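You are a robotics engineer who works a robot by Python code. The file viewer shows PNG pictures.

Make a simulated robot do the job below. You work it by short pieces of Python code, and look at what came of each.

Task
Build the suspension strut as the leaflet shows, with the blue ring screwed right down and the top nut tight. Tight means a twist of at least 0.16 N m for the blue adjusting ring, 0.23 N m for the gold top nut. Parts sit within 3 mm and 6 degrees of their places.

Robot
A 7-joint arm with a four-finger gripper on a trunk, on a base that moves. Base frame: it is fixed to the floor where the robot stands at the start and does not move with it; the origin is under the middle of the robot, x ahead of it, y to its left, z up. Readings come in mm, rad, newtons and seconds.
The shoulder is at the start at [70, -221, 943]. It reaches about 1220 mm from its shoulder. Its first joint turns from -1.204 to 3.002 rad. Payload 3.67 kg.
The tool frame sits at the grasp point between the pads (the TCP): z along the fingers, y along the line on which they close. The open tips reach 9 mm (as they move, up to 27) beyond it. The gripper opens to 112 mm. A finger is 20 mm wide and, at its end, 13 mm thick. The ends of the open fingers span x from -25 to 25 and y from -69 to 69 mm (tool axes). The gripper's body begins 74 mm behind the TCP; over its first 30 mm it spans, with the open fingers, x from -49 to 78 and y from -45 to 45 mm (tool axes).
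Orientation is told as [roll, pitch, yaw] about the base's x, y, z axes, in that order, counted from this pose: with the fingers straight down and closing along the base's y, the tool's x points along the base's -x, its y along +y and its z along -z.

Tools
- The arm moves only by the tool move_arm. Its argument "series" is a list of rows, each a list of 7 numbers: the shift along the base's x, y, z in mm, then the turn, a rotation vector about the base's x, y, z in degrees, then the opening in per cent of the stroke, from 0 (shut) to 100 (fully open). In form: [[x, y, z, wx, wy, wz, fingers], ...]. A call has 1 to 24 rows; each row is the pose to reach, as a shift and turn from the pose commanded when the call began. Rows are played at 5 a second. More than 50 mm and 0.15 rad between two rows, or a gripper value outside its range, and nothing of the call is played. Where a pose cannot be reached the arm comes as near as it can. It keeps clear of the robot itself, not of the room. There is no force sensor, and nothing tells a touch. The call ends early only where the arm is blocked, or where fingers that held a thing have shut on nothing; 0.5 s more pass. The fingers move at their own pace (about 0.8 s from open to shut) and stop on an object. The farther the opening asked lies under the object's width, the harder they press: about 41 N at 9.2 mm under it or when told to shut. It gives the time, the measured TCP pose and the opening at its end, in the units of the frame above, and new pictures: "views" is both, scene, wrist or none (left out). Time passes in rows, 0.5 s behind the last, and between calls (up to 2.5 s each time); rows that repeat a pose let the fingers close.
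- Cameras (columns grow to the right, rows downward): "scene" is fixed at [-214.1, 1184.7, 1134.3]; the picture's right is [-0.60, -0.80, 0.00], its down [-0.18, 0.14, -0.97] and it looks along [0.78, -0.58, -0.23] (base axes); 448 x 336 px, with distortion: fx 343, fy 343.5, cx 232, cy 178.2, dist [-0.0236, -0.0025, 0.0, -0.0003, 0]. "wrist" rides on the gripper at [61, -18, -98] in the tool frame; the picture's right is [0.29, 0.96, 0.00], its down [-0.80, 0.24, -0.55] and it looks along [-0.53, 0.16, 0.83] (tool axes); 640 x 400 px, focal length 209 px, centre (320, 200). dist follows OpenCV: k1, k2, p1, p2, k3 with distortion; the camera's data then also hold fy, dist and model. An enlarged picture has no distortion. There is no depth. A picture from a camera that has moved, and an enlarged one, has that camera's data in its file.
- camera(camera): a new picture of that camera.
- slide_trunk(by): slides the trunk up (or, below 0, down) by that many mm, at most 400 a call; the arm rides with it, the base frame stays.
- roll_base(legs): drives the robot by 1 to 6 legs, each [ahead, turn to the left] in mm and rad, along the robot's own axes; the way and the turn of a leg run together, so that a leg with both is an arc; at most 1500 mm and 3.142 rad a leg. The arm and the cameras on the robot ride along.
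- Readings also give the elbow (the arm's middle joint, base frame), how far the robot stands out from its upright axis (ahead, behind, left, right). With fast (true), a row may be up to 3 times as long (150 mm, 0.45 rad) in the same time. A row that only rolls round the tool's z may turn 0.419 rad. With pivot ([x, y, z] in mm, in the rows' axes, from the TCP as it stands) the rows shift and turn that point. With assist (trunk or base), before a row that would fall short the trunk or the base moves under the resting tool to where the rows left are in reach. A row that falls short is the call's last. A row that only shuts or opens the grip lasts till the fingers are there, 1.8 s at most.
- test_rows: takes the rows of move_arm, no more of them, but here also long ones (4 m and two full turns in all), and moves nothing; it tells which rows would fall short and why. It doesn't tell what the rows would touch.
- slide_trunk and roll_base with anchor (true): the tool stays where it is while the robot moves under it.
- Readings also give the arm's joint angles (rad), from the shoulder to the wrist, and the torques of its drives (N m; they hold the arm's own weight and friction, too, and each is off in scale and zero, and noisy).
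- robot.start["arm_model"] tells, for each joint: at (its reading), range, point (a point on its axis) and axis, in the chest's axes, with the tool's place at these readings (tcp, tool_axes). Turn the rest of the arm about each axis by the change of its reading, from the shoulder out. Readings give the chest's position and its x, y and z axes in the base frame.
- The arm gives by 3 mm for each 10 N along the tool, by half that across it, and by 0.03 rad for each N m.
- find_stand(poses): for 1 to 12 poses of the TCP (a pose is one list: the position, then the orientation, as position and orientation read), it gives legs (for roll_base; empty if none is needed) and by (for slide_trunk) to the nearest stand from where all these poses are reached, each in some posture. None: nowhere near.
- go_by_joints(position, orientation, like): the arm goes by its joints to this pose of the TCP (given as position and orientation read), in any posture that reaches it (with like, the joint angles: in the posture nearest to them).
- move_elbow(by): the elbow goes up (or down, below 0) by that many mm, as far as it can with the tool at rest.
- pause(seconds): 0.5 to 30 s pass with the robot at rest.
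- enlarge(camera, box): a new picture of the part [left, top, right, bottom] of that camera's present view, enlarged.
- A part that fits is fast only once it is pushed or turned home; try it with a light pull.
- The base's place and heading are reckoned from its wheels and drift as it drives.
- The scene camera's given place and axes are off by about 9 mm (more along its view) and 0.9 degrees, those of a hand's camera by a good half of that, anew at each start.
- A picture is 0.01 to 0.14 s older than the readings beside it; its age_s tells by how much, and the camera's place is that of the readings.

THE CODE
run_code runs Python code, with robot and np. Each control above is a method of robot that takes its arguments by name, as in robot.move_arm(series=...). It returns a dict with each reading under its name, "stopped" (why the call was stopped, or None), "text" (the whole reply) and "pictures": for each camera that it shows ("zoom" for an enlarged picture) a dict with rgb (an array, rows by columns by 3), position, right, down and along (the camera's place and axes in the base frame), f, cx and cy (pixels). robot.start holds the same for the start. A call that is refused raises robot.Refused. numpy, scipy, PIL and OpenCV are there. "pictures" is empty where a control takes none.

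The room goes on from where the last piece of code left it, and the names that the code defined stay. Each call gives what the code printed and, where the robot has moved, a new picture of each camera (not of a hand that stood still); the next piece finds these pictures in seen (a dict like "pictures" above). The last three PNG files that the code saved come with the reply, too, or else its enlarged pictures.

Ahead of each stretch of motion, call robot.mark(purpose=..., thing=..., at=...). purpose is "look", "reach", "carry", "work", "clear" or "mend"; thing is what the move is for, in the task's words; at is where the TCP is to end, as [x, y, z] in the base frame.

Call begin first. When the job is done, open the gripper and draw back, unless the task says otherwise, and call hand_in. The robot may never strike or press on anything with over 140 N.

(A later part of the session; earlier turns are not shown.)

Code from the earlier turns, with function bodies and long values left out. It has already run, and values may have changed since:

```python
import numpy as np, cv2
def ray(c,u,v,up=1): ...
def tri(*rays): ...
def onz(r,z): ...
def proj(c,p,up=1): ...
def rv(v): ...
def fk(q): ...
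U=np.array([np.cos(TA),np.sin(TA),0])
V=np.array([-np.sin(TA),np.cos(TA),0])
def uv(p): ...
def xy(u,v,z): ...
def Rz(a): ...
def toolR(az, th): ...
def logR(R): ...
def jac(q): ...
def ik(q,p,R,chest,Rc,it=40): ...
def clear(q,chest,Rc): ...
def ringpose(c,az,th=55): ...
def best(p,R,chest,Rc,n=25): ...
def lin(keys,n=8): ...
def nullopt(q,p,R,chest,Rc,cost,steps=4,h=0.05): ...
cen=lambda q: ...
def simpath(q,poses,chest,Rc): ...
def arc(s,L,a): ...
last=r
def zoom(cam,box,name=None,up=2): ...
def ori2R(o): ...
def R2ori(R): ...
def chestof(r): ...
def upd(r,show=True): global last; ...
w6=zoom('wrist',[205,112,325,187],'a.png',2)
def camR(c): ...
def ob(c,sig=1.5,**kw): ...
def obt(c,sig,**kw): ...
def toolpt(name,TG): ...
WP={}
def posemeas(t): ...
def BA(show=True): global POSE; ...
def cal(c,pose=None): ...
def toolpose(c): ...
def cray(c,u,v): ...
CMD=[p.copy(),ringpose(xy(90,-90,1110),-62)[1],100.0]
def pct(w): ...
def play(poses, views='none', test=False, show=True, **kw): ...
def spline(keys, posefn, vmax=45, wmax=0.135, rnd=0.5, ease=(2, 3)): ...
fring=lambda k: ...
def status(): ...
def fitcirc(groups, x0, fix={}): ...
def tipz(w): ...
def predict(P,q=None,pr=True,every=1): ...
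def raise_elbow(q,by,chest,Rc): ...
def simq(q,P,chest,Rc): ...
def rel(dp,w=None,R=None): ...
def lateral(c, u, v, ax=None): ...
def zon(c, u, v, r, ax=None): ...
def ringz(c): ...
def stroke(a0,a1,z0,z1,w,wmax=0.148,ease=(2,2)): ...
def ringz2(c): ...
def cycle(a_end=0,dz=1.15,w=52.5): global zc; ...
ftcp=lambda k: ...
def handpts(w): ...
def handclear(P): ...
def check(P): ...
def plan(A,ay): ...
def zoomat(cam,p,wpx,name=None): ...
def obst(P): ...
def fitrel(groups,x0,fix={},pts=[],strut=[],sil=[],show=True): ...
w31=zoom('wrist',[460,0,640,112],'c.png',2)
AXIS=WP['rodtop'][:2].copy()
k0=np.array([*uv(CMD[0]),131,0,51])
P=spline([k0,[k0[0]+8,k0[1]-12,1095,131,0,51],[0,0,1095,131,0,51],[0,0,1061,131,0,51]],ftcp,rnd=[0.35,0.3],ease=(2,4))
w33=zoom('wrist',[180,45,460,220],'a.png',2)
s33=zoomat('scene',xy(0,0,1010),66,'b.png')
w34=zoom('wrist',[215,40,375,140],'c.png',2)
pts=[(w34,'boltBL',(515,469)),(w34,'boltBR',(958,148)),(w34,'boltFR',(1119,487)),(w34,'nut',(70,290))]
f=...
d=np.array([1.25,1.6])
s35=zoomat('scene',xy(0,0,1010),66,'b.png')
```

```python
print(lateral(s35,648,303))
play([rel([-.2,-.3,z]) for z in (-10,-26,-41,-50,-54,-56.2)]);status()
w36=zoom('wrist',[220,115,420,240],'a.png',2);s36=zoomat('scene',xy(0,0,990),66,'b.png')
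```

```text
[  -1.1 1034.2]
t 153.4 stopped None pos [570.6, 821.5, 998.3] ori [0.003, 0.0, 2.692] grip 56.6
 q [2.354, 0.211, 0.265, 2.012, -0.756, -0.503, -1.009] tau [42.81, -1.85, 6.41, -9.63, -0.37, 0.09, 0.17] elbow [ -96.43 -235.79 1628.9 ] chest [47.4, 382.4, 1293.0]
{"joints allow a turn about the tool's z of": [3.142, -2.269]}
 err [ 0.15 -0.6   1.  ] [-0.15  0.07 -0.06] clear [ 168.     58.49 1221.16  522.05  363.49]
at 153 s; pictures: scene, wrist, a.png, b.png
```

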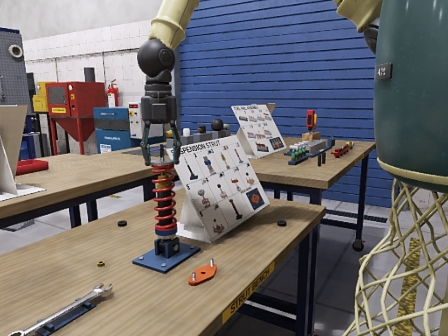

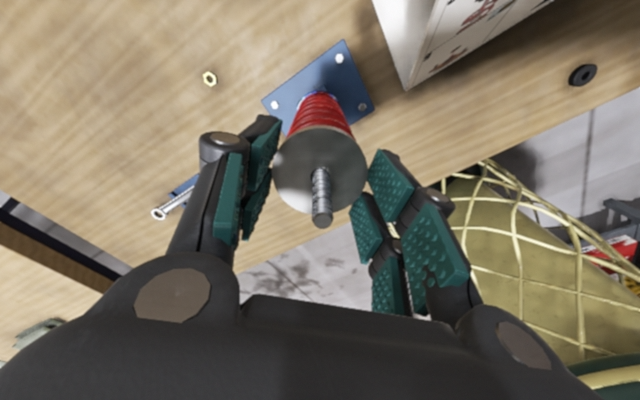

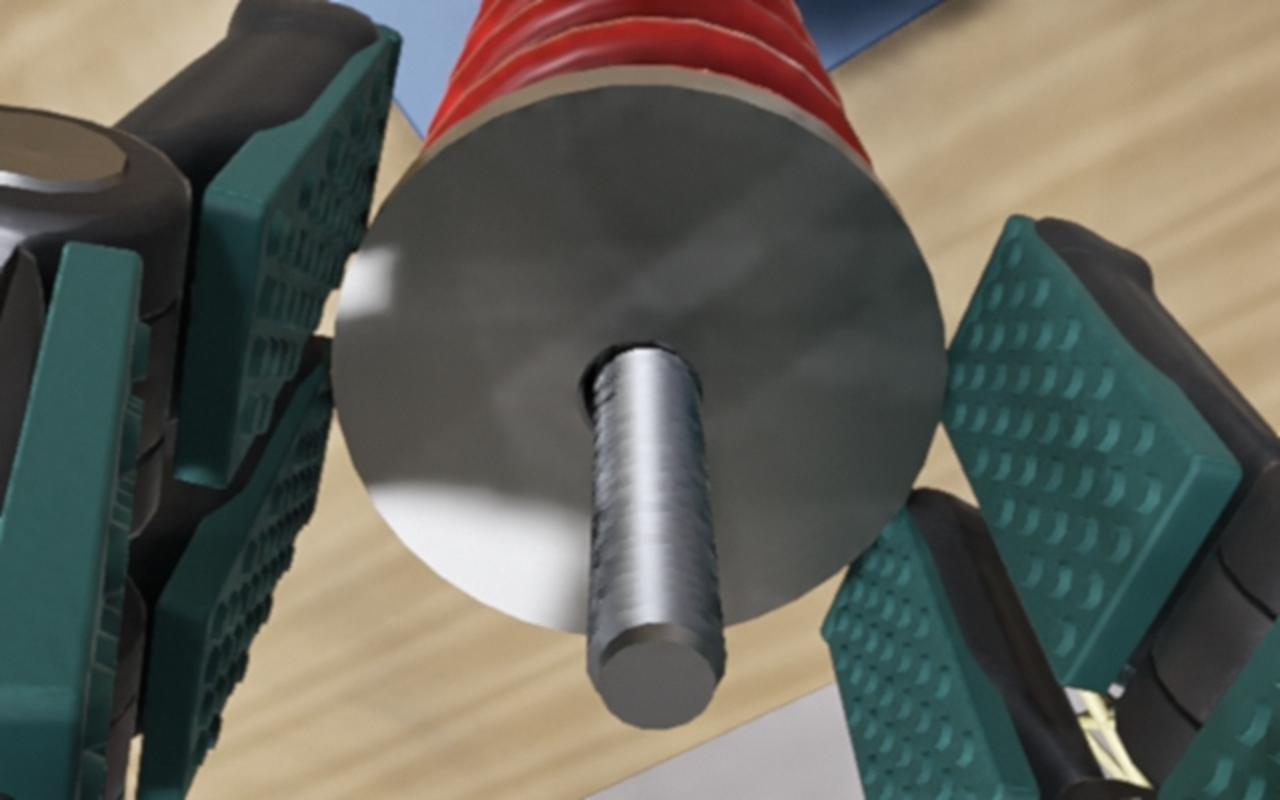

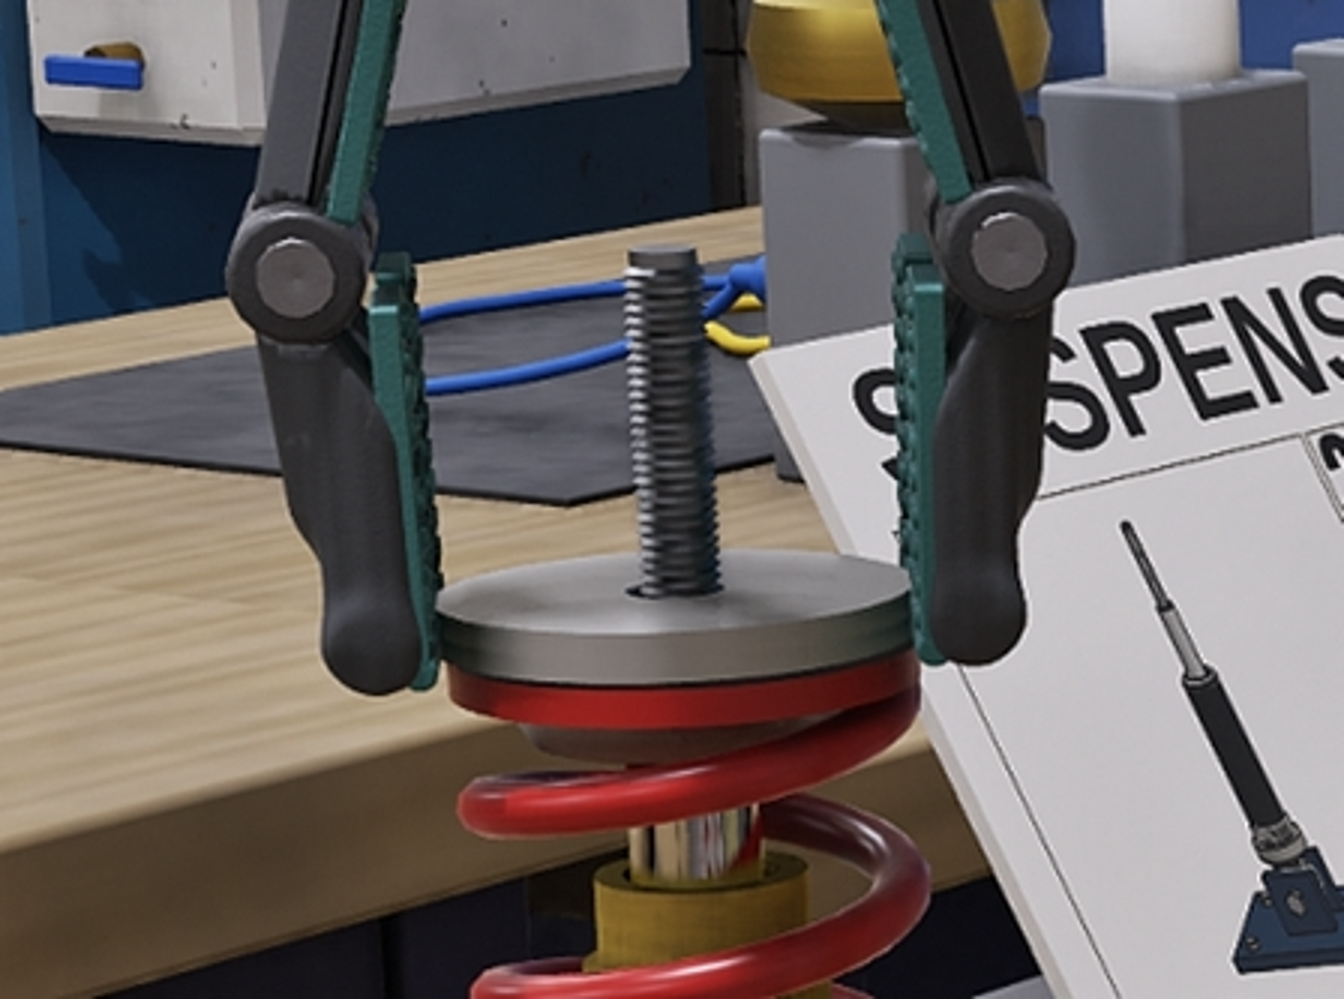

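```python
ob(w36,rodtop=(655,685));ob(s36,rodtop=(662,248));BA(False);AXIS=WP['rodtop'][:2].copy();print(WP['rodtop'],WP['bushA'],zon(s36,678,632,29))
BA_=uv(WP['bushA']);chest,Rc=chestof(last)
k0=np.array([*uv(CMD[0]),131,0,72])
for by in (0,-60,-140):
    q=np.array(last['joint angles'])
    if by:q=raise_elbow(q,by,chest,Rc)
    print(by,q)
    P=spline([k0,[k0[0],k0[1],1095,131,0,70],[-30,-200,1030,131,0,50],[BA_[0]+15,BA_[1]+10,815,131,0,44],[*BA_[:2],772,131,0,44]],ftcp,rnd=[0.25,0.4,0.3])
    P2=spline([[*BA_[:2],750,131,0,25],[BA_[0]+10,BA_[1]+5,810,131,0,25],[-20,-190,1085,131,0,25],[0,0,1085,131,0,25],[0,0,1056,131,0,25]],ftcp,rnd=0.3)
    for PP in (P,P2):
        qq=q;mx=[]
        for p,R,g in PP:
            qn,e=ik(qq,p,R,chest,Rc);mx.append((np.abs(qn-qq).max().round(2),qn[5].round(2)));qq=qn
        q,s=simq(q,PP,chest,Rc);print('  ',s,handclear(PP)[0],[(float(a),float(b)) for a,b in mx])
```

```text
[ 569.72  820.91 1021.01] [545.19 417.95 731.76] 979.49
0 [ 2.35  0.21  0.27  2.01 -0.76 -0.5  -1.01]
   e0.000 j4:0.05 c[ 151.   79. 1224.] q[ 1.75 -0.04 -0.47  2.42 -0.7   0.78 -1.25] [  80.   29. 1193.  229.   24.] [(0.03, -0.54), (0.08, -0.61), (0.06, -0.63), (0.07, -0.58), (0.07, -0.53), (0.08, -0.47), (0.09, -0.38), (0.12, -0.27), (0.16, -0.11), (0.22, 0.11), (0.22, 0.33), (0.16, 0.48), (0.12, 0.61), (0.12, 0.71), (0.08, 0.76), (0.04, 0.78)]
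   e0.000 j4:0.04 c[ 147.  117. 1234.] q[ 2.42  0.33  0.37  2.02 -0.86 -0.66 -0.93] [  84.   11. 1223.  230.   23.] [(0.01, 0.77), (0.11, 0.71), (0.12, 0.62), (0.12, 0.51), (0.14, 0.37), (0.19, 0.18), (0.34, -0.16), (0.23, -0.39), (0.12, -0.51), (0.09, -0.6), (0.08, -0.65), (0.08, -0.67), (0.07, -0.68), (0.06, -0.7), (0.04, -0.69), (0.02, -0.66)]
-60 [ 2.25  0.45  0.49  2.01 -1.15 -0.73 -0.73]
   e0.000 j4:0.05 c[ 151.   79. 1224.] q[ 2.05  1.13  0.01  2.42 -2.47 -0.75 -0.21] [  80.   29. 1193.  229.   24.] [(0.03, -0.76), (0.07, -0.83), (0.06, -0.86), (0.07, -0.83), (0.07, -0.81), (0.08, -0.78), (0.09, -0.75), (0.11, -0.7), (0.14, -0.65), (0.17, -0.61), (0.18, -0.61), (0.16, -0.65), (0.14, -0.69), (0.13, -0.72), (0.1, -0.75), (0.06, -0.75)]
   e0.000 j4:0.04 c[ 147.  117. 1234.] q[ 2.38  0.41  0.44  2.02 -0.98 -0.74 -0.84] [  84.   11. 1223.  230.   23.] [(0.01, -0.75), (0.16, -0.73), (0.12, -0.7), (0.14, -0.65), (0.16, -0.59), (0.18, -0.55), (0.21, -0.53), (0.18, -0.58), (0.13, -0.65), (0.1, -0.72), (0.08, -0.75), (0.08, -0.76), (0.07, -0.77), (0.06, -0.78), (0.04, -0.76), (0.02, -0.74)]
-140 [ 2.1   0.64  0.73  2.01 -1.35 -0.97 -0.62]
   e0.000 j4:0.05 c[ 151.   79. 1224.] q[ 1.97  1.36  0.2   2.42 -2.37 -0.92 -0.46] [  80.   29. 1193.  229.   24.] [(0.03, -0.99), (0.06, -1.05), (0.06, -1.08), (0.07, -1.08), (0.08, -1.08), (0.08, -1.08), (0.08, -1.09), (0.09, -1.09), (0.1, -1.08), (0.11, -1.08), (0.11, -1.07), (0.11, -1.06), (0.11, -1.04), (0.11, -1.01), (0.12, -0.95), (0.06, -0.92)]
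   e0.000 j4:0.04 c[ 147.  117. 1234.] q[ 2.2   0.65  0.73  2.02 -1.26 -1.01 -0.67] [  84.   11. 1223.  230.   23.] [(0.01, -0.91), (0.2, -1.01), (0.11, -1.06), (0.11, -1.08), (0.11, -1.09), (0.11, -1.1), (0.11, -1.11), (0.1, -1.12), (0.1, -1.13), (0.09, -1.13), (0.09, -1.11), (0.09, -1.08), (0.09, -1.06), (0.08, -1.05), (0.04, -1.03), (0.02, -1.01)]
at 153 s; pictures: none, as the robot has not moved
```

```python
P=[rel([0,0,0],72)]+P;check(P);bc=WP['bushA']
robot.mark(purpose='clear',thing='grey top spring seat',at=P[0][0].tolist());play(P[:1],show=False)
robot.mark(purpose='reach',thing='lower rubber bush',at=xy(*BA_[:2],750).tolist());play(P[1:]);status()
w37=zoomat('wrist',bc,160,'a.png');s37=zoomat('scene',bc+[0,0,15],66,'b.png');s38=zoomat('scene',xy(0,0,990),66,'c.png')
```

```text
17 e0.000 j4:0.05 c[ 151.   58. 1220.] q[ 1.75 -0.04 -0.47  2.42 -0.7   0.78 -1.25] hand (array([  80.,   29., 1191.,  229.,   24.]), array([ 6,  4,  0, 16, 16]))
every row is in reach
{"joints allow a turn about the tool's z of": [3.142, -2.269]}
t 157.9 stopped None pos [544.3, 418.2, 771.0] ori [0.001, 0.0, 2.692] grip 45.0
 q [1.761, -0.023, -0.452, 2.421, -0.675, 0.761, -1.286] tau [37.22, 0.24, -6.67, 6.88, 0.04, -0.2, 0.05] elbow [ -33.61  -86.89 1362.1 ] chest [47.5, 382.3, 1293.3]
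{"joints allow a turn about the tool's z of": [6.283, -1.396]}
 err [-0.89  0.25 -1.  ] [-0.05  0.02 -0.06] clear [ 150.46  220.53 1333.69  247.79  136.18]
at 158 s; pictures: scene, wrist, a.png, b.png, c.png
```

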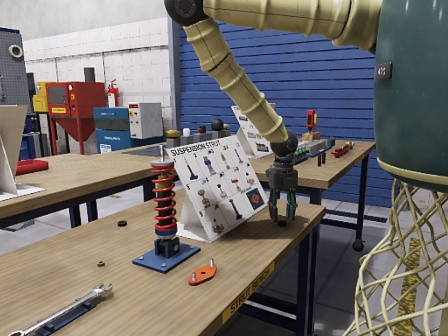

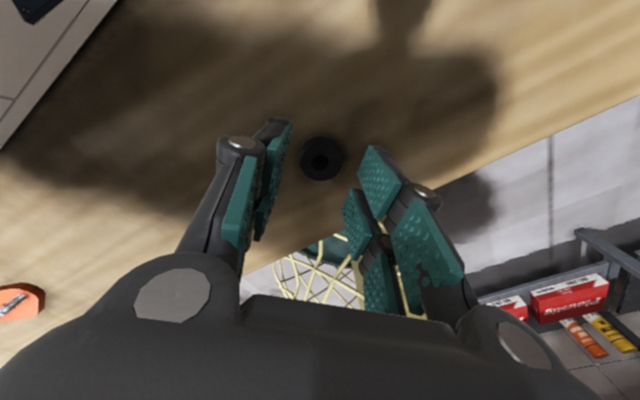

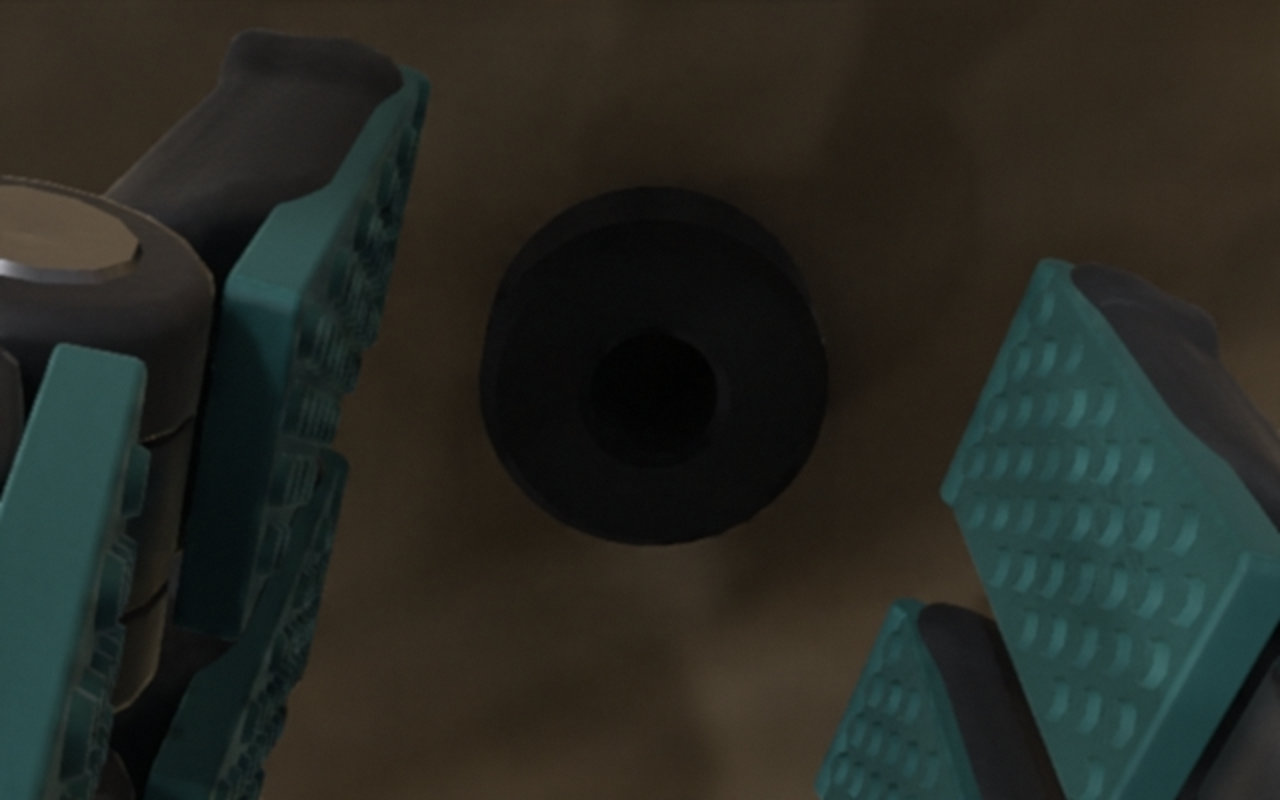

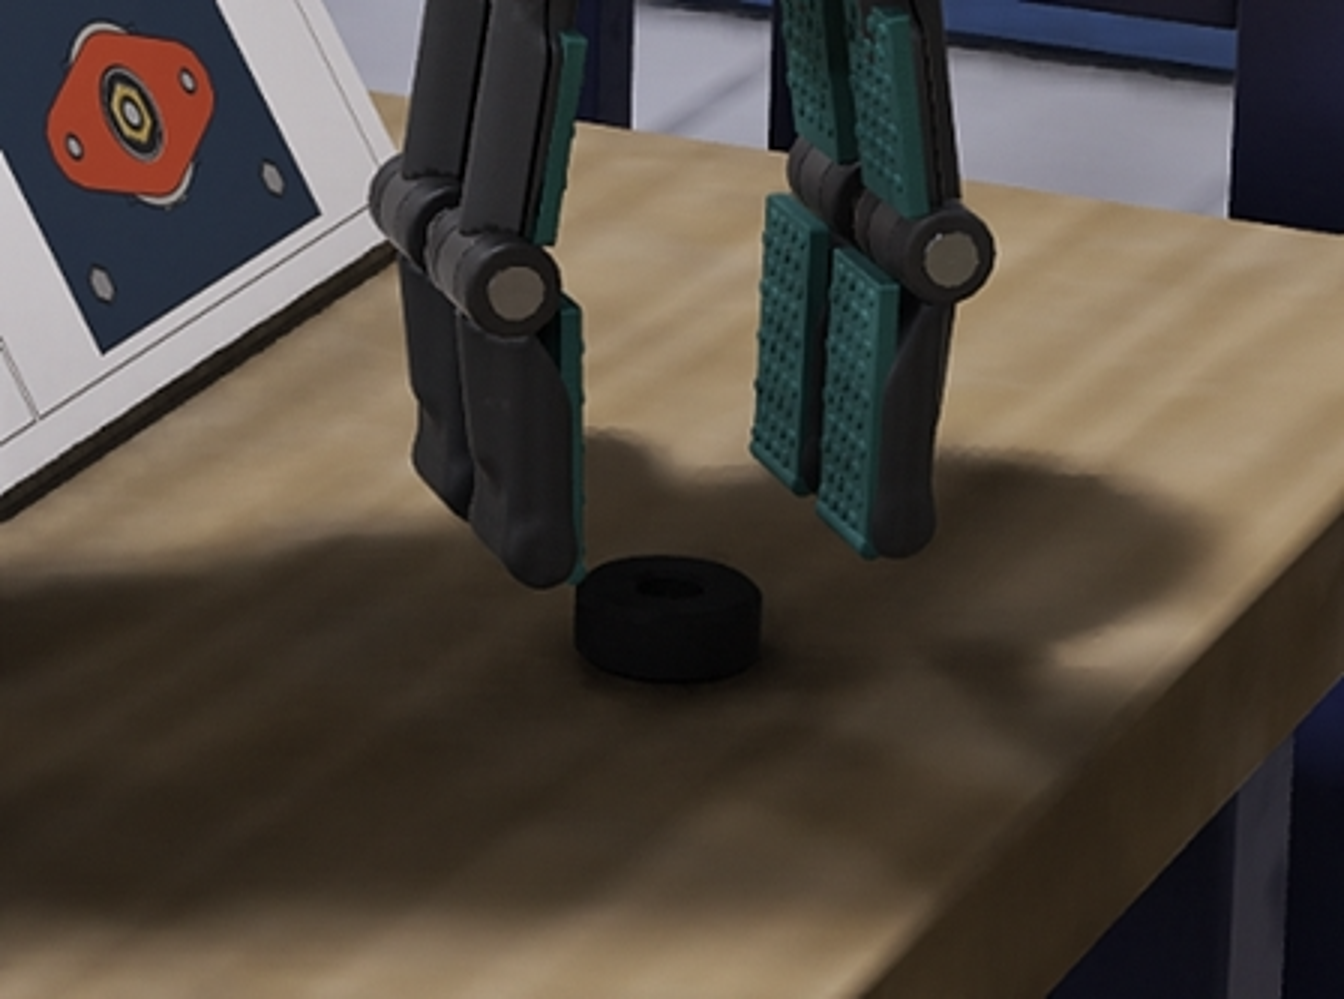

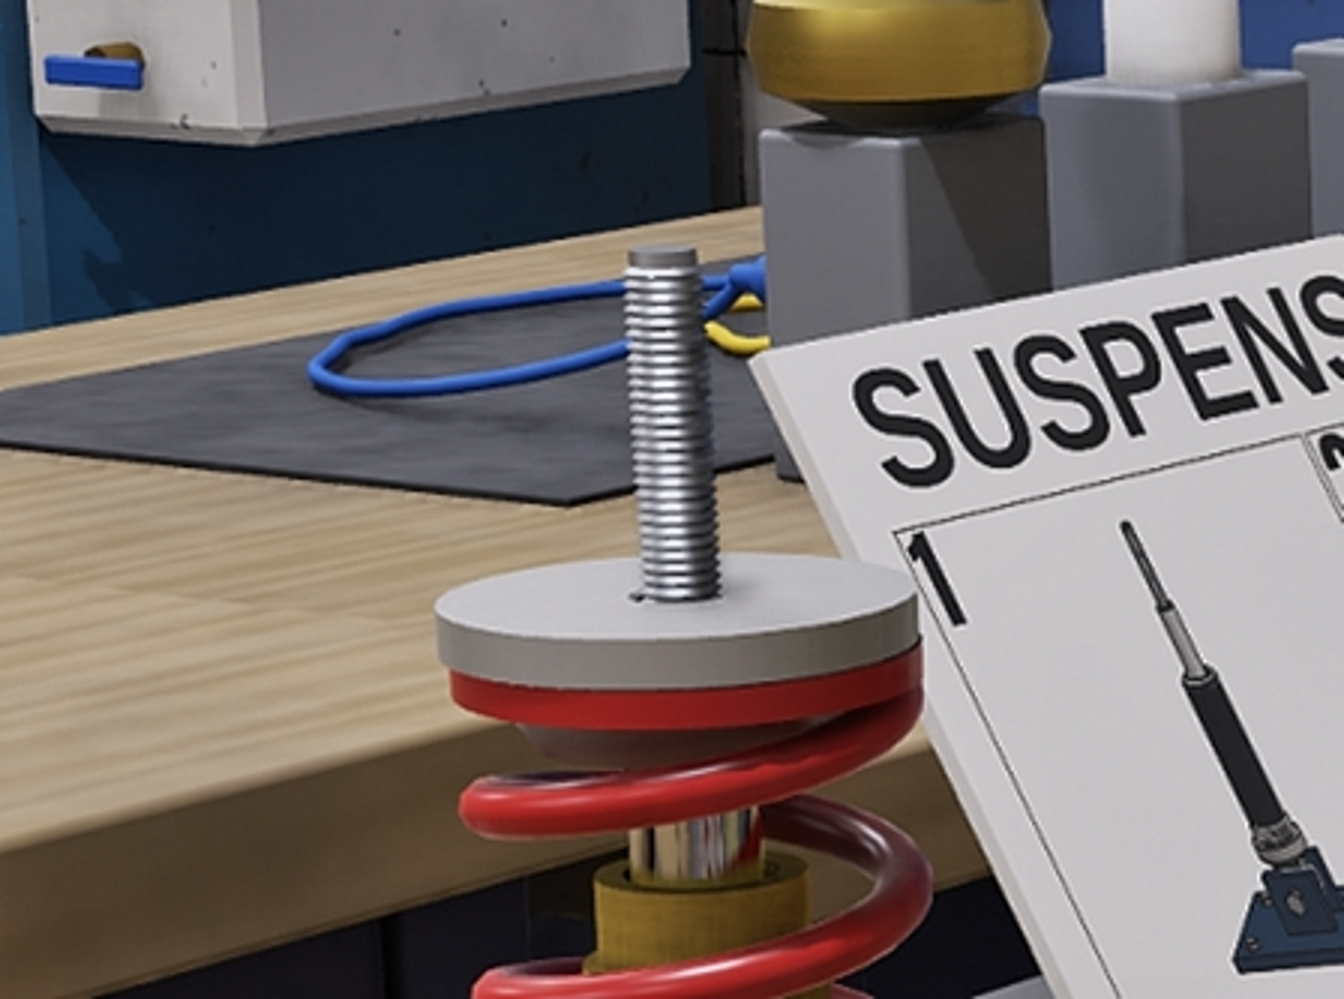

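```python
f=fitrel([(w37,[(650,546),(478,385),(829,380),(652,219),(533,503),(775,503)],'zt','r'),(w37,[(650,186)],'zb','r'),(s37,[(668,683)],'zb','r')],dict(x=545,y=418,zt=730.5,zb=721,r=15),fix=dict(zt=730.3),sil=[(s37,(575,615),-1,'r'),(s37,(762,615),1,'r')])
tip=f['tcp']+f['R']@[0,0,27];d=np.array([f['x'],f['y']])-tip[:2];dz=f['zb']+2.6-tip[2];print(d,dz)
assert np.abs(d).max()<3 and -24<dz<-19
play([rel([*d*.6,dz*.5],40),rel([*d,dz*.9],37),rel([*d,dz],34),rel([*d,dz],23)]);status()
w38=zoomat('wrist',bc,160,None);hb=CMD[0][2]+f['tcp'][2]-(CMD[0][2]-dz)-f['zb'];print('bottom below tcp',hb)
assert 25<last['grip_width']<30.5
k0=np.array([*uv(CMD[0]),131,0,23]);T=uv([570.1,821.3,0])
P=spline([k0,k0+[10,5,60,0,0,0],[-20,-190,1090,131,0,23],[*T[:2],1088,131,0,23],[*T[:2],1021+hb+5.5,131,0,23]],ftcp,rnd=0.3,vmax=42,ease=(2,4));check(P)
robot.mark(purpose='carry',thing='lower rubber bush',at=[569.7,820.9,979+hb]);play(P);status()
w39=zoom('wrist',[240,110,400,210],'a.png',2);s39=zoomat('scene',xy(0,0,1010),66,'b.png');w40=zoom('wrist',[212,40,372,140],'c.png',2)
```

```text
{'x': 545.48, 'y': 417.32, 'zb': 720.83, 'r': 15.06} sd [0.4  0.41 0.3  0.07] pose [ 0.25  0.41 -0.34  0.07 -0.06  0.  ] rms 0.51 tcp-cmd [-0.29  0.37 -1.85]
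[ 0.58 -0.97] -19.72208180183975
t 159.3 stopped None pos [545.9, 418.5, 751.1] ori [0.003, -0.002, 2.692] grip 28.1
 q [1.723, -0.016, -0.442, 2.389, -0.663, 0.764, -1.286] tau [38.31, 0.1, -6.62, 7.43, -0.08, -0.29, 0.16] elbow [ -30.81  -84.94 1341.3 ] chest [47.6, 382.4, 1293.3]
{"joints allow a turn about the tool's z of": [6.283, -1.222]}
 err [ 0.13  1.52 -1.18] [-0.11  0.18 -0.06] clear [ 139.96  207.68 1326.06  241.36  117.36]
bottom below tcp 29.59998949767794
17 e0.000 j4:0.03 c[ 148.  117. 1233.] q[ 2.42  0.31  0.35  2.02 -0.83 -0.65 -0.95] hand (array([  85.,    9., 1223.,  229.,   25.]), array([ 0, 16, 16,  0,  0]))
every row is in reach
t 163.2 stopped None pos [571.5, 822.5, 1055.6] ori [0.003, -0.002, 2.692] grip 28.1
 q [2.442, 0.257, 0.298, 2.018, -0.717, -0.604, -1.045] tau [42.67, -3.17, 8.82, -10.42, -0.15, -0.16, 0.18] elbow [-114.17 -271.16 1656.4 ] chest [47.4, 382.3, 1293.4]
{"joints allow a turn about the tool's z of": [2.793, -2.269]}
 err [ 1.4  1.2 -0.5] [-0.11  0.18 -0.06] clear [ 210.12  117.22 1231.8   522.36  422.19]
at 163 s; pictures: scene, wrist, a.png, b.png, c.png
```

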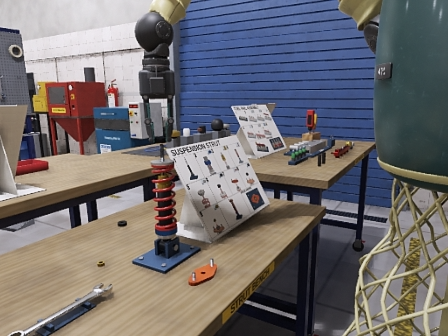

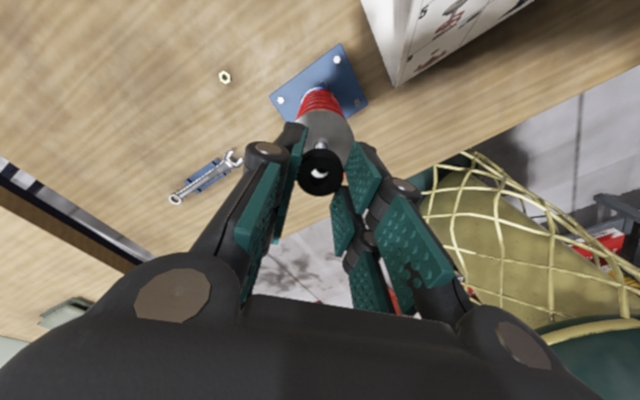

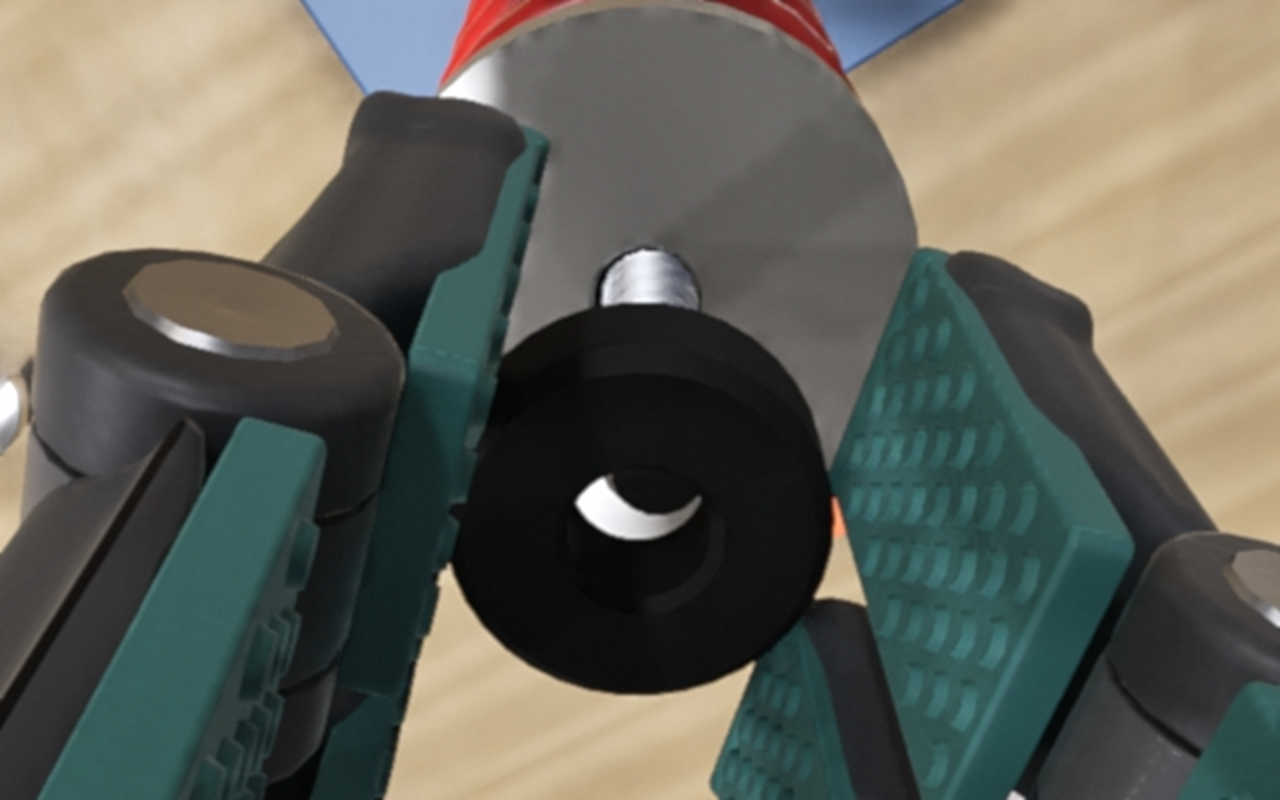

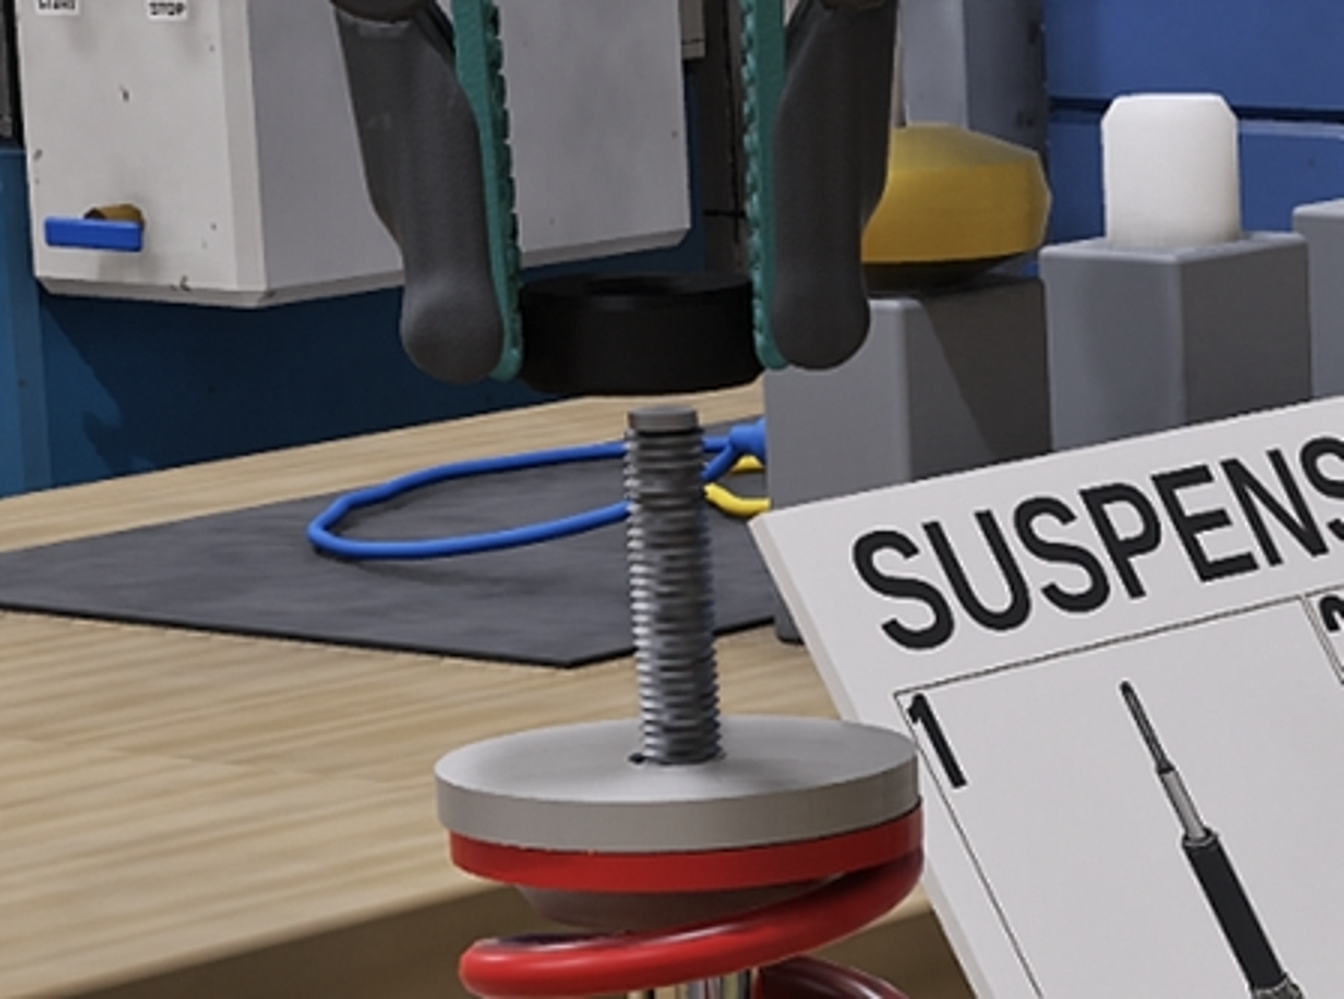

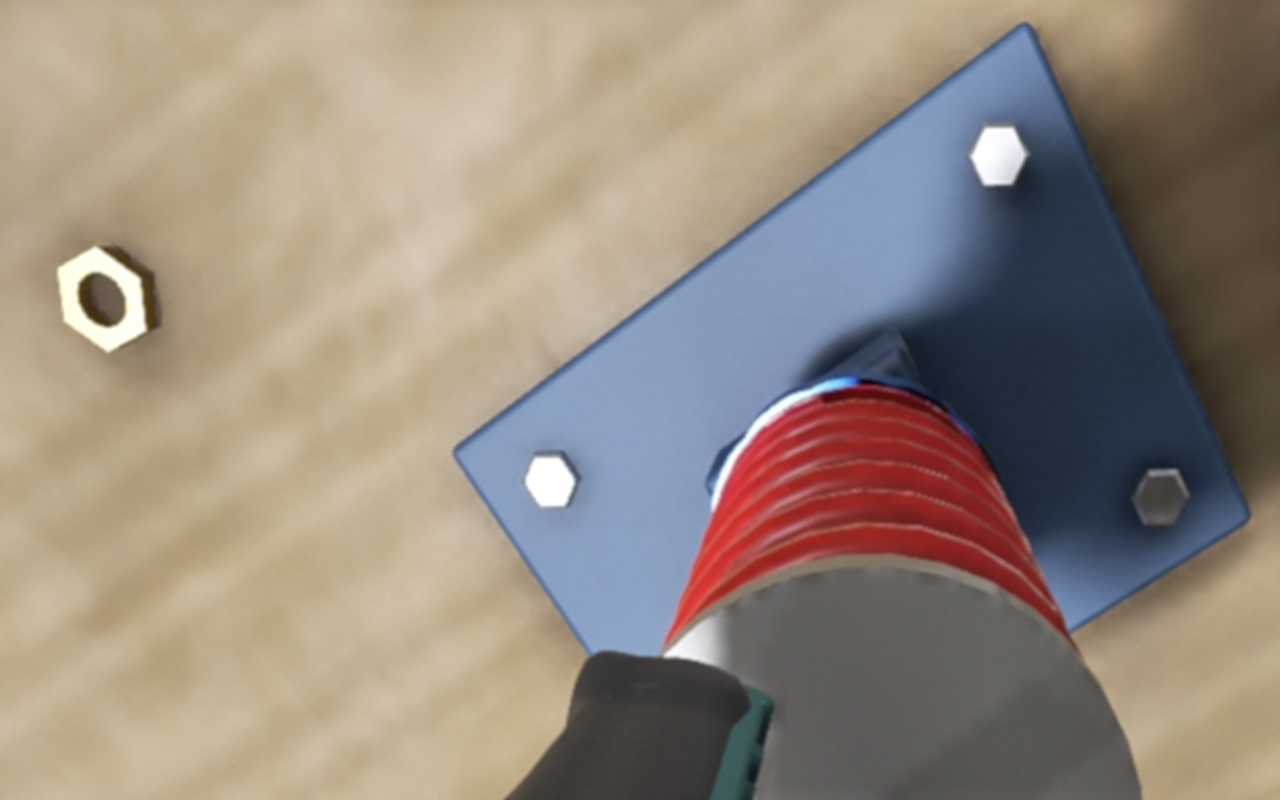

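```python
pts=[(w40,'boltBL',(551,480)),(w40,'boltBR',(999,156)),(w40,'boltFR',(1160,497)),(w40,'nut',(102,299))]
print(lateral(s39,523,360),lateral(s39,757,345),zon(s39,645,396,14.8))
f=fitrel([(w39,[(640,694),(453,550),(831,530),(505,645),(790,635),(645,344)],'zt','r'),(w39,[(645,303)],'zb','r'),(s39,[(645,396)],'zb','r'),(w39,[(640,541),(590,523),(688,520)],'zb','ri'),(s39,[(645,306)],'zt','r')],dict(x=570,y=822,zt=1036,zb=1026,r=15,ri=5.5,rp=14),pts=pts,strut=[(w39,[(607,478),(625,501),(660,512),(700,496)],1021.0,4.0),(w39,[(650,248)],979,4.8)],sil=[(s39,(523,360),-1,'rp'),(s39,(757,345),1,'rp')])
d=AXIS-[f['x'],f['y']];print(d,f['R'].T@(np.array([f['x'],f['y'],f['zb']])-f['tcp']))
assert np.abs(d).max()<3
dz=1017.0-f['zb']
play([rel([*d,z]) for z in (-1,dz*.45,dz*.72,dz)]);status()
w41=zoom('wrist',[260,130,380,205],'a.png',2);s41=zoomat('scene',xy(0,0,1010),66,'b.png')
```

```text
[ -16.14 1027.85] [  11.55 1028.73] 1024.88
{'x': 571.44, 'y': 822.39, 'zt': 1035.26, 'zb': 1025.01, 'r': 14.66, 'ri': 5.94, 'rp': 13.86} sd [0.12 0.08 0.16 0.17 0.07 0.12 0.11] pose [ 0.77  0.04 -0.31 -0.14 -0.32  0.33] rms 1.4 tcp-cmd [ 1.43  1.34 -1.29]
[-1.72 -1.48] [ 0.07  0.16 29.8 ]
t 164.3 stopped None pos [569.1, 820.2, 1047.3] ori [0.0, -0.002, 2.694] grip 28.1
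 q [2.435, 0.246, 0.291, 2.026, -0.724, -0.581, -1.035] tau [40.82, -2.29, 8.2, -8.6, 0.2, -0.58, 0.1] elbow [-113.44 -264.17 1652.8 ] chest [47.8, 382.5, 1293.4]
{"joints allow a turn about the tool's z of": [2.967, -2.269]}
 err [ 0.72  0.38 -0.79] [0.05 0.1  0.05] clear [ 204.77  109.28 1232.53  522.15  414.28]
at 164 s; pictures: scene, wrist, a.png, b.png
```

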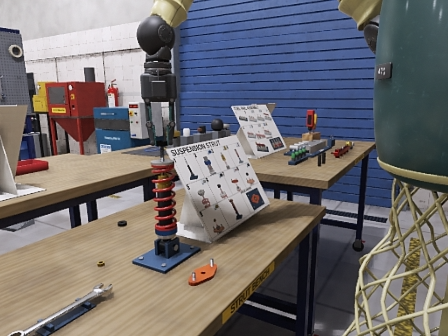

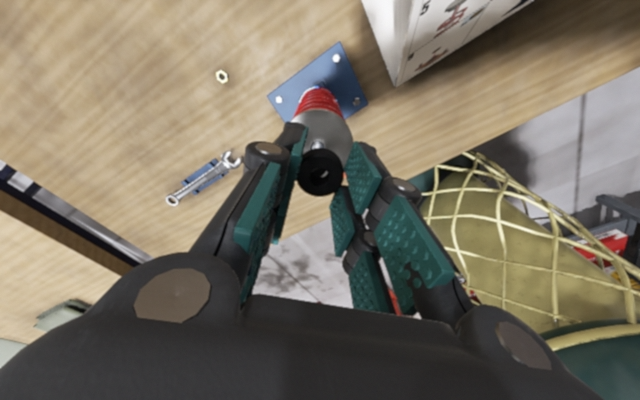

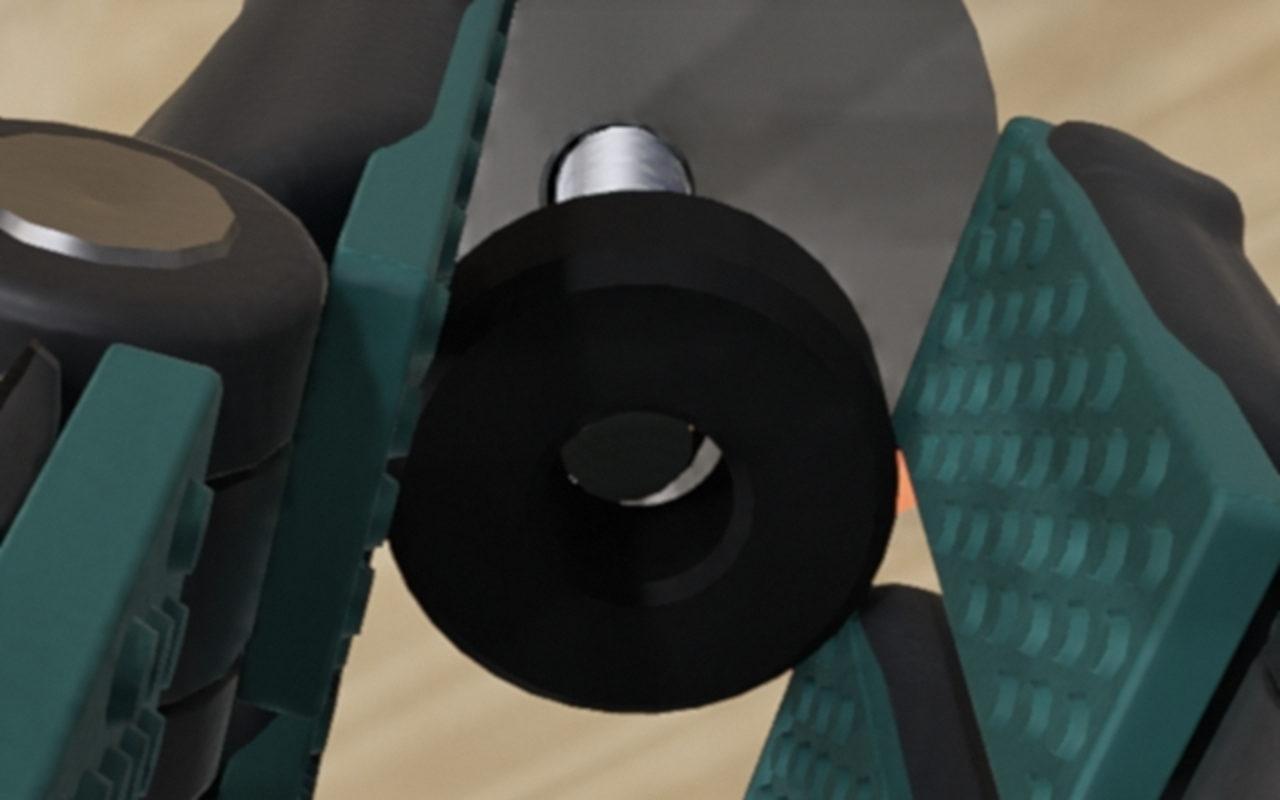

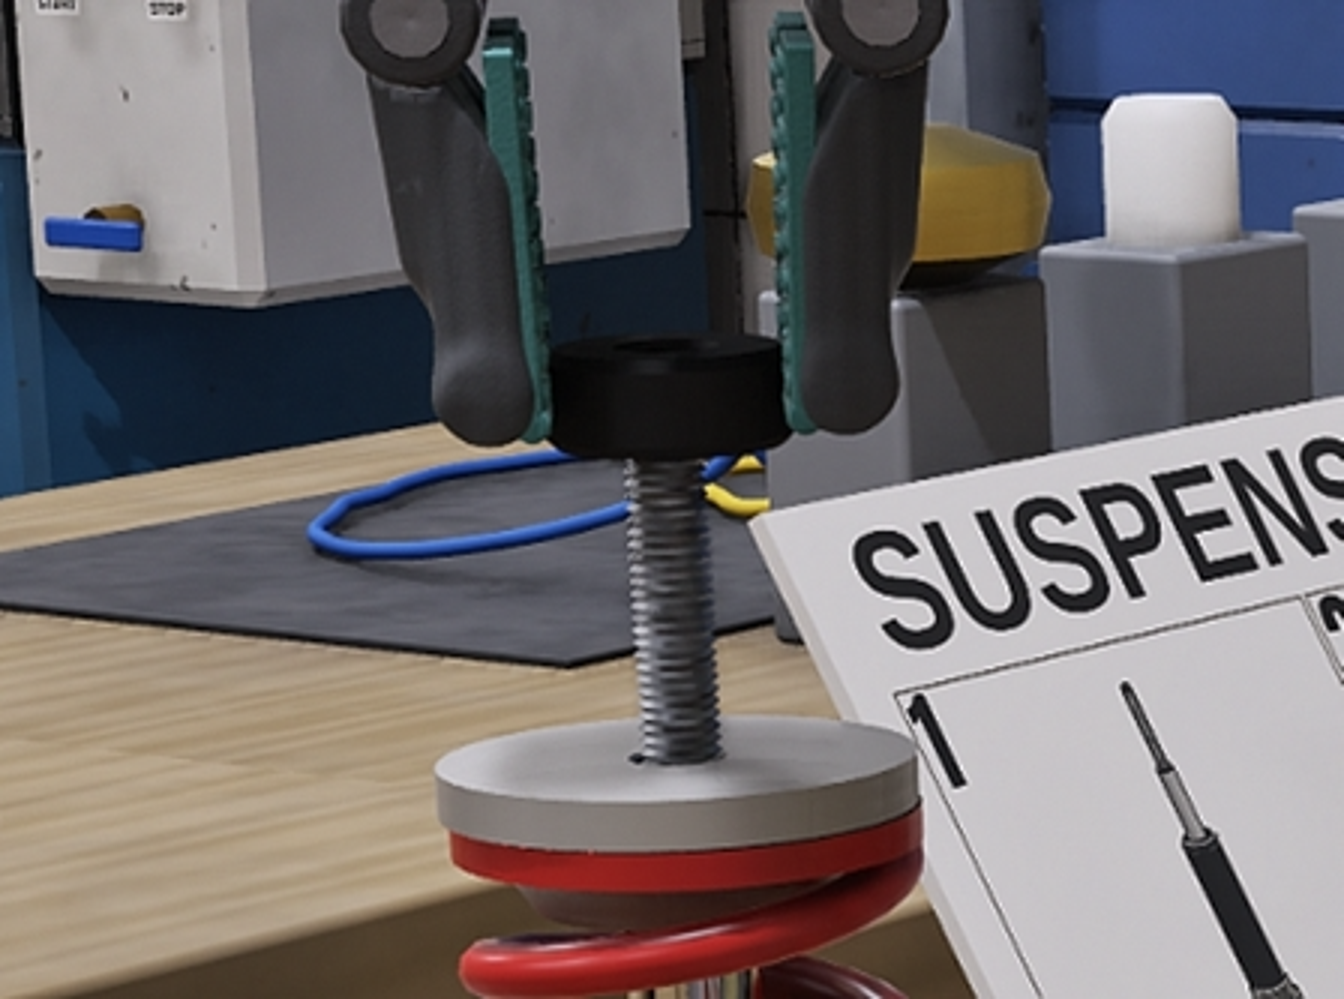

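```python
zb=zon(s41,672,460,14.8);zs=zon(s38,678,637,29);print(zb,zs)
dz=zs-zb-0.6
play([rel([.35,.5,dz*t]) for t in (.25,.6,.86,.96,1)]);status()
s42=zoomat('scene',xy(0,0,1000),66,'b.png')
```

```text
1017.16 978.89
t 165.5 stopped None pos [569.3, 820.5, 1009.9] ori [0.002, -0.002, 2.694] grip 28.1
 q [2.375, 0.218, 0.271, 2.019, -0.744, -0.517, -1.018] tau [43.05, -1.35, 7.93, -8.58, 0.12, -0.43, 0.05] elbow [ -99.6  -242.15 1635.9 ] chest [47.6, 382.4, 1293.4]
{"joints allow a turn about the tool's z of": [3.142, -2.269]}
 err [0.57 0.18 0.68] [-0.05  0.15  0.05] clear [ 177.2    71.03 1224.66  522.27  376.03]
at 166 s; pictures: scene, wrist, b.png
```

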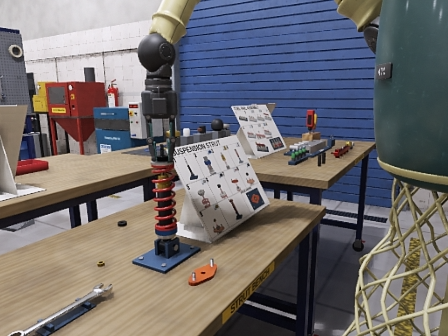

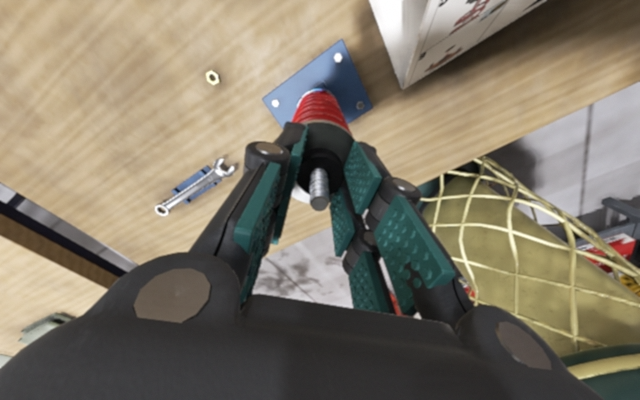

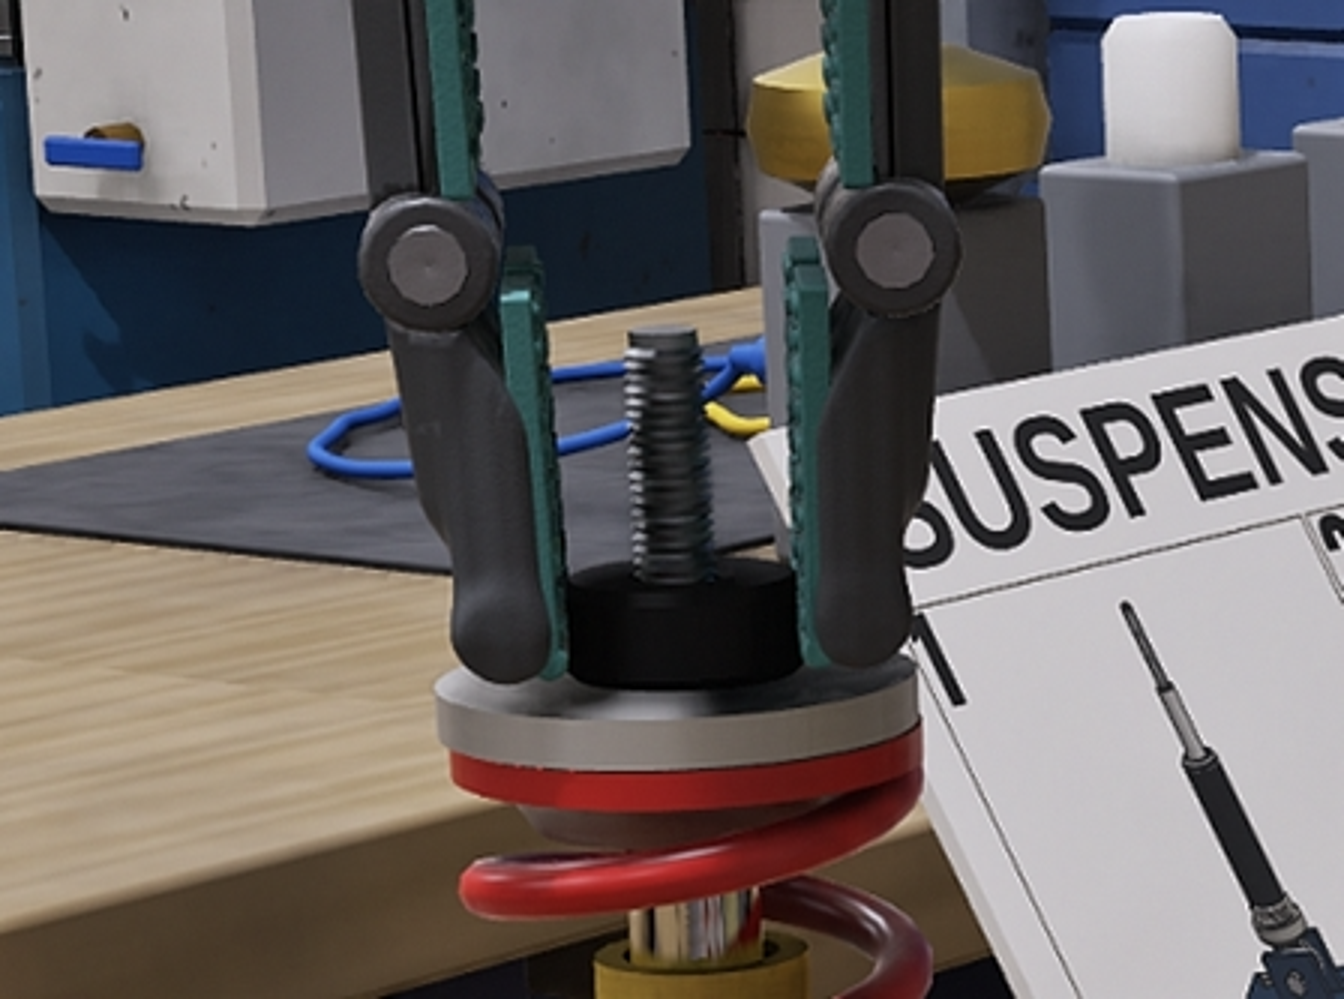

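```python
print(zon(s42,690,689,14.8))
MO=uv(WP['mount']);mc=WP['mount']
azof=lambda d:np.degrees(np.arctan2(d@V,d@U))
azm=azof(WP['studL']-WP['studR']);azp=azof(WP['boltFL']+WP['boltBL']-WP['boltFR']-WP['boltBR']);print(azm,azp)
print('half width',uv(onz(cray(w6,335,459),mc[2]))-MO,uv(onz(cray(w6,490,603),mc[2]))-MO)
k0=np.array([*uv(CMD[0]),131,0,44])
P=[rel([0,0,0],44)]+spline([k0,[k0[0],k0[1],1085,128,0,60],[MO[0]-8,MO[1]+5,1070,105,0,68],[MO[0],MO[1],782,azm,0,68]],ftcp,rnd=[0.25,0.2]);check(P)
hc=handclear(P[4:])[0];print(hc)
```

```text
979.67
90.30191055294053 89.0394804117952
half width [-25.98   2.32   0.  ] [27.   -1.19  0.  ]
14 e0.000 j2:0.12 c[ 176.   70. 1225.] q[ 2.03 -0.28  0.13  2.03 -0.38  0.02 -0.34] hand (array([ 123.,   17., 1208.,  602.,   37.]), array([ 0,  0,  0, 13, 13]))
every row is in reach
[ 143.   43. 1246.  602.   37.]
at 166 s; pictures: scene, wrist
```

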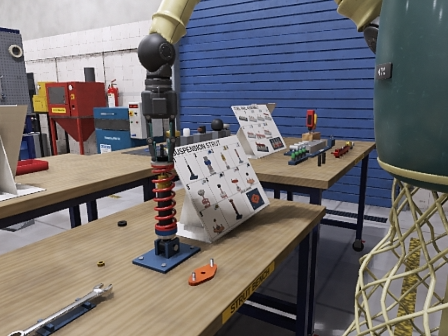

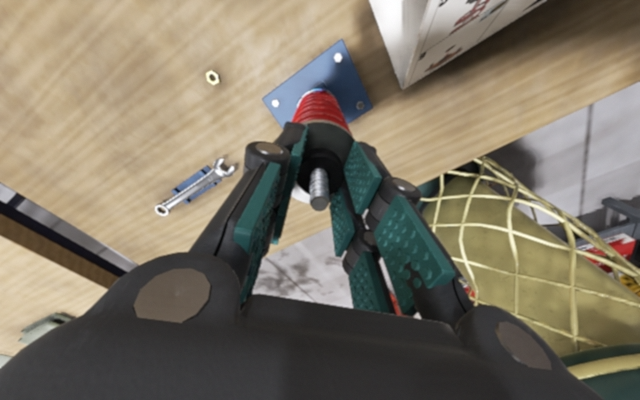

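```python
robot.mark(purpose='clear',thing='lower rubber bush',at=P[0][0].tolist());play(P[:1],show=False)
robot.mark(purpose='reach',thing='orange top mount',at=xy(*MO[:2],748.5).tolist());play(P[1:]);status()
w43=zoomat('wrist',mc,280,'a.png');s43=zoomat('scene',mc+[0,0,15],66,'b.png');s44=zoomat('scene',xy(0,0,1000),66,'c.png')
```

```text
{"joints allow a turn about the tool's z of": [3.142, -2.269]}
t 169.2 stopped None pos [426.5, 799.2, 781.6] ori [0.005, 0.001, 1.979] grip 66.4
 q [2.033, -0.278, 0.133, 2.032, -0.365, 0.012, -0.36] tau [45.11, 5.73, 0.58, -2.55, 0.01, -0.17, 0.15] elbow [-159.09   15.38 1484.3 ] chest [47.4, 382.6, 1293.4]
{"joints allow a turn about the tool's z of": [5.411, -1.92]}
 err [-1.98 -0.66 -0.4 ] [-0.17  0.24 -0.21] clear [ 185.36   90.98 1278.44  522.46  146.69]
at 169 s; pictures: scene, wrist, a.png, b.png, c.png
```

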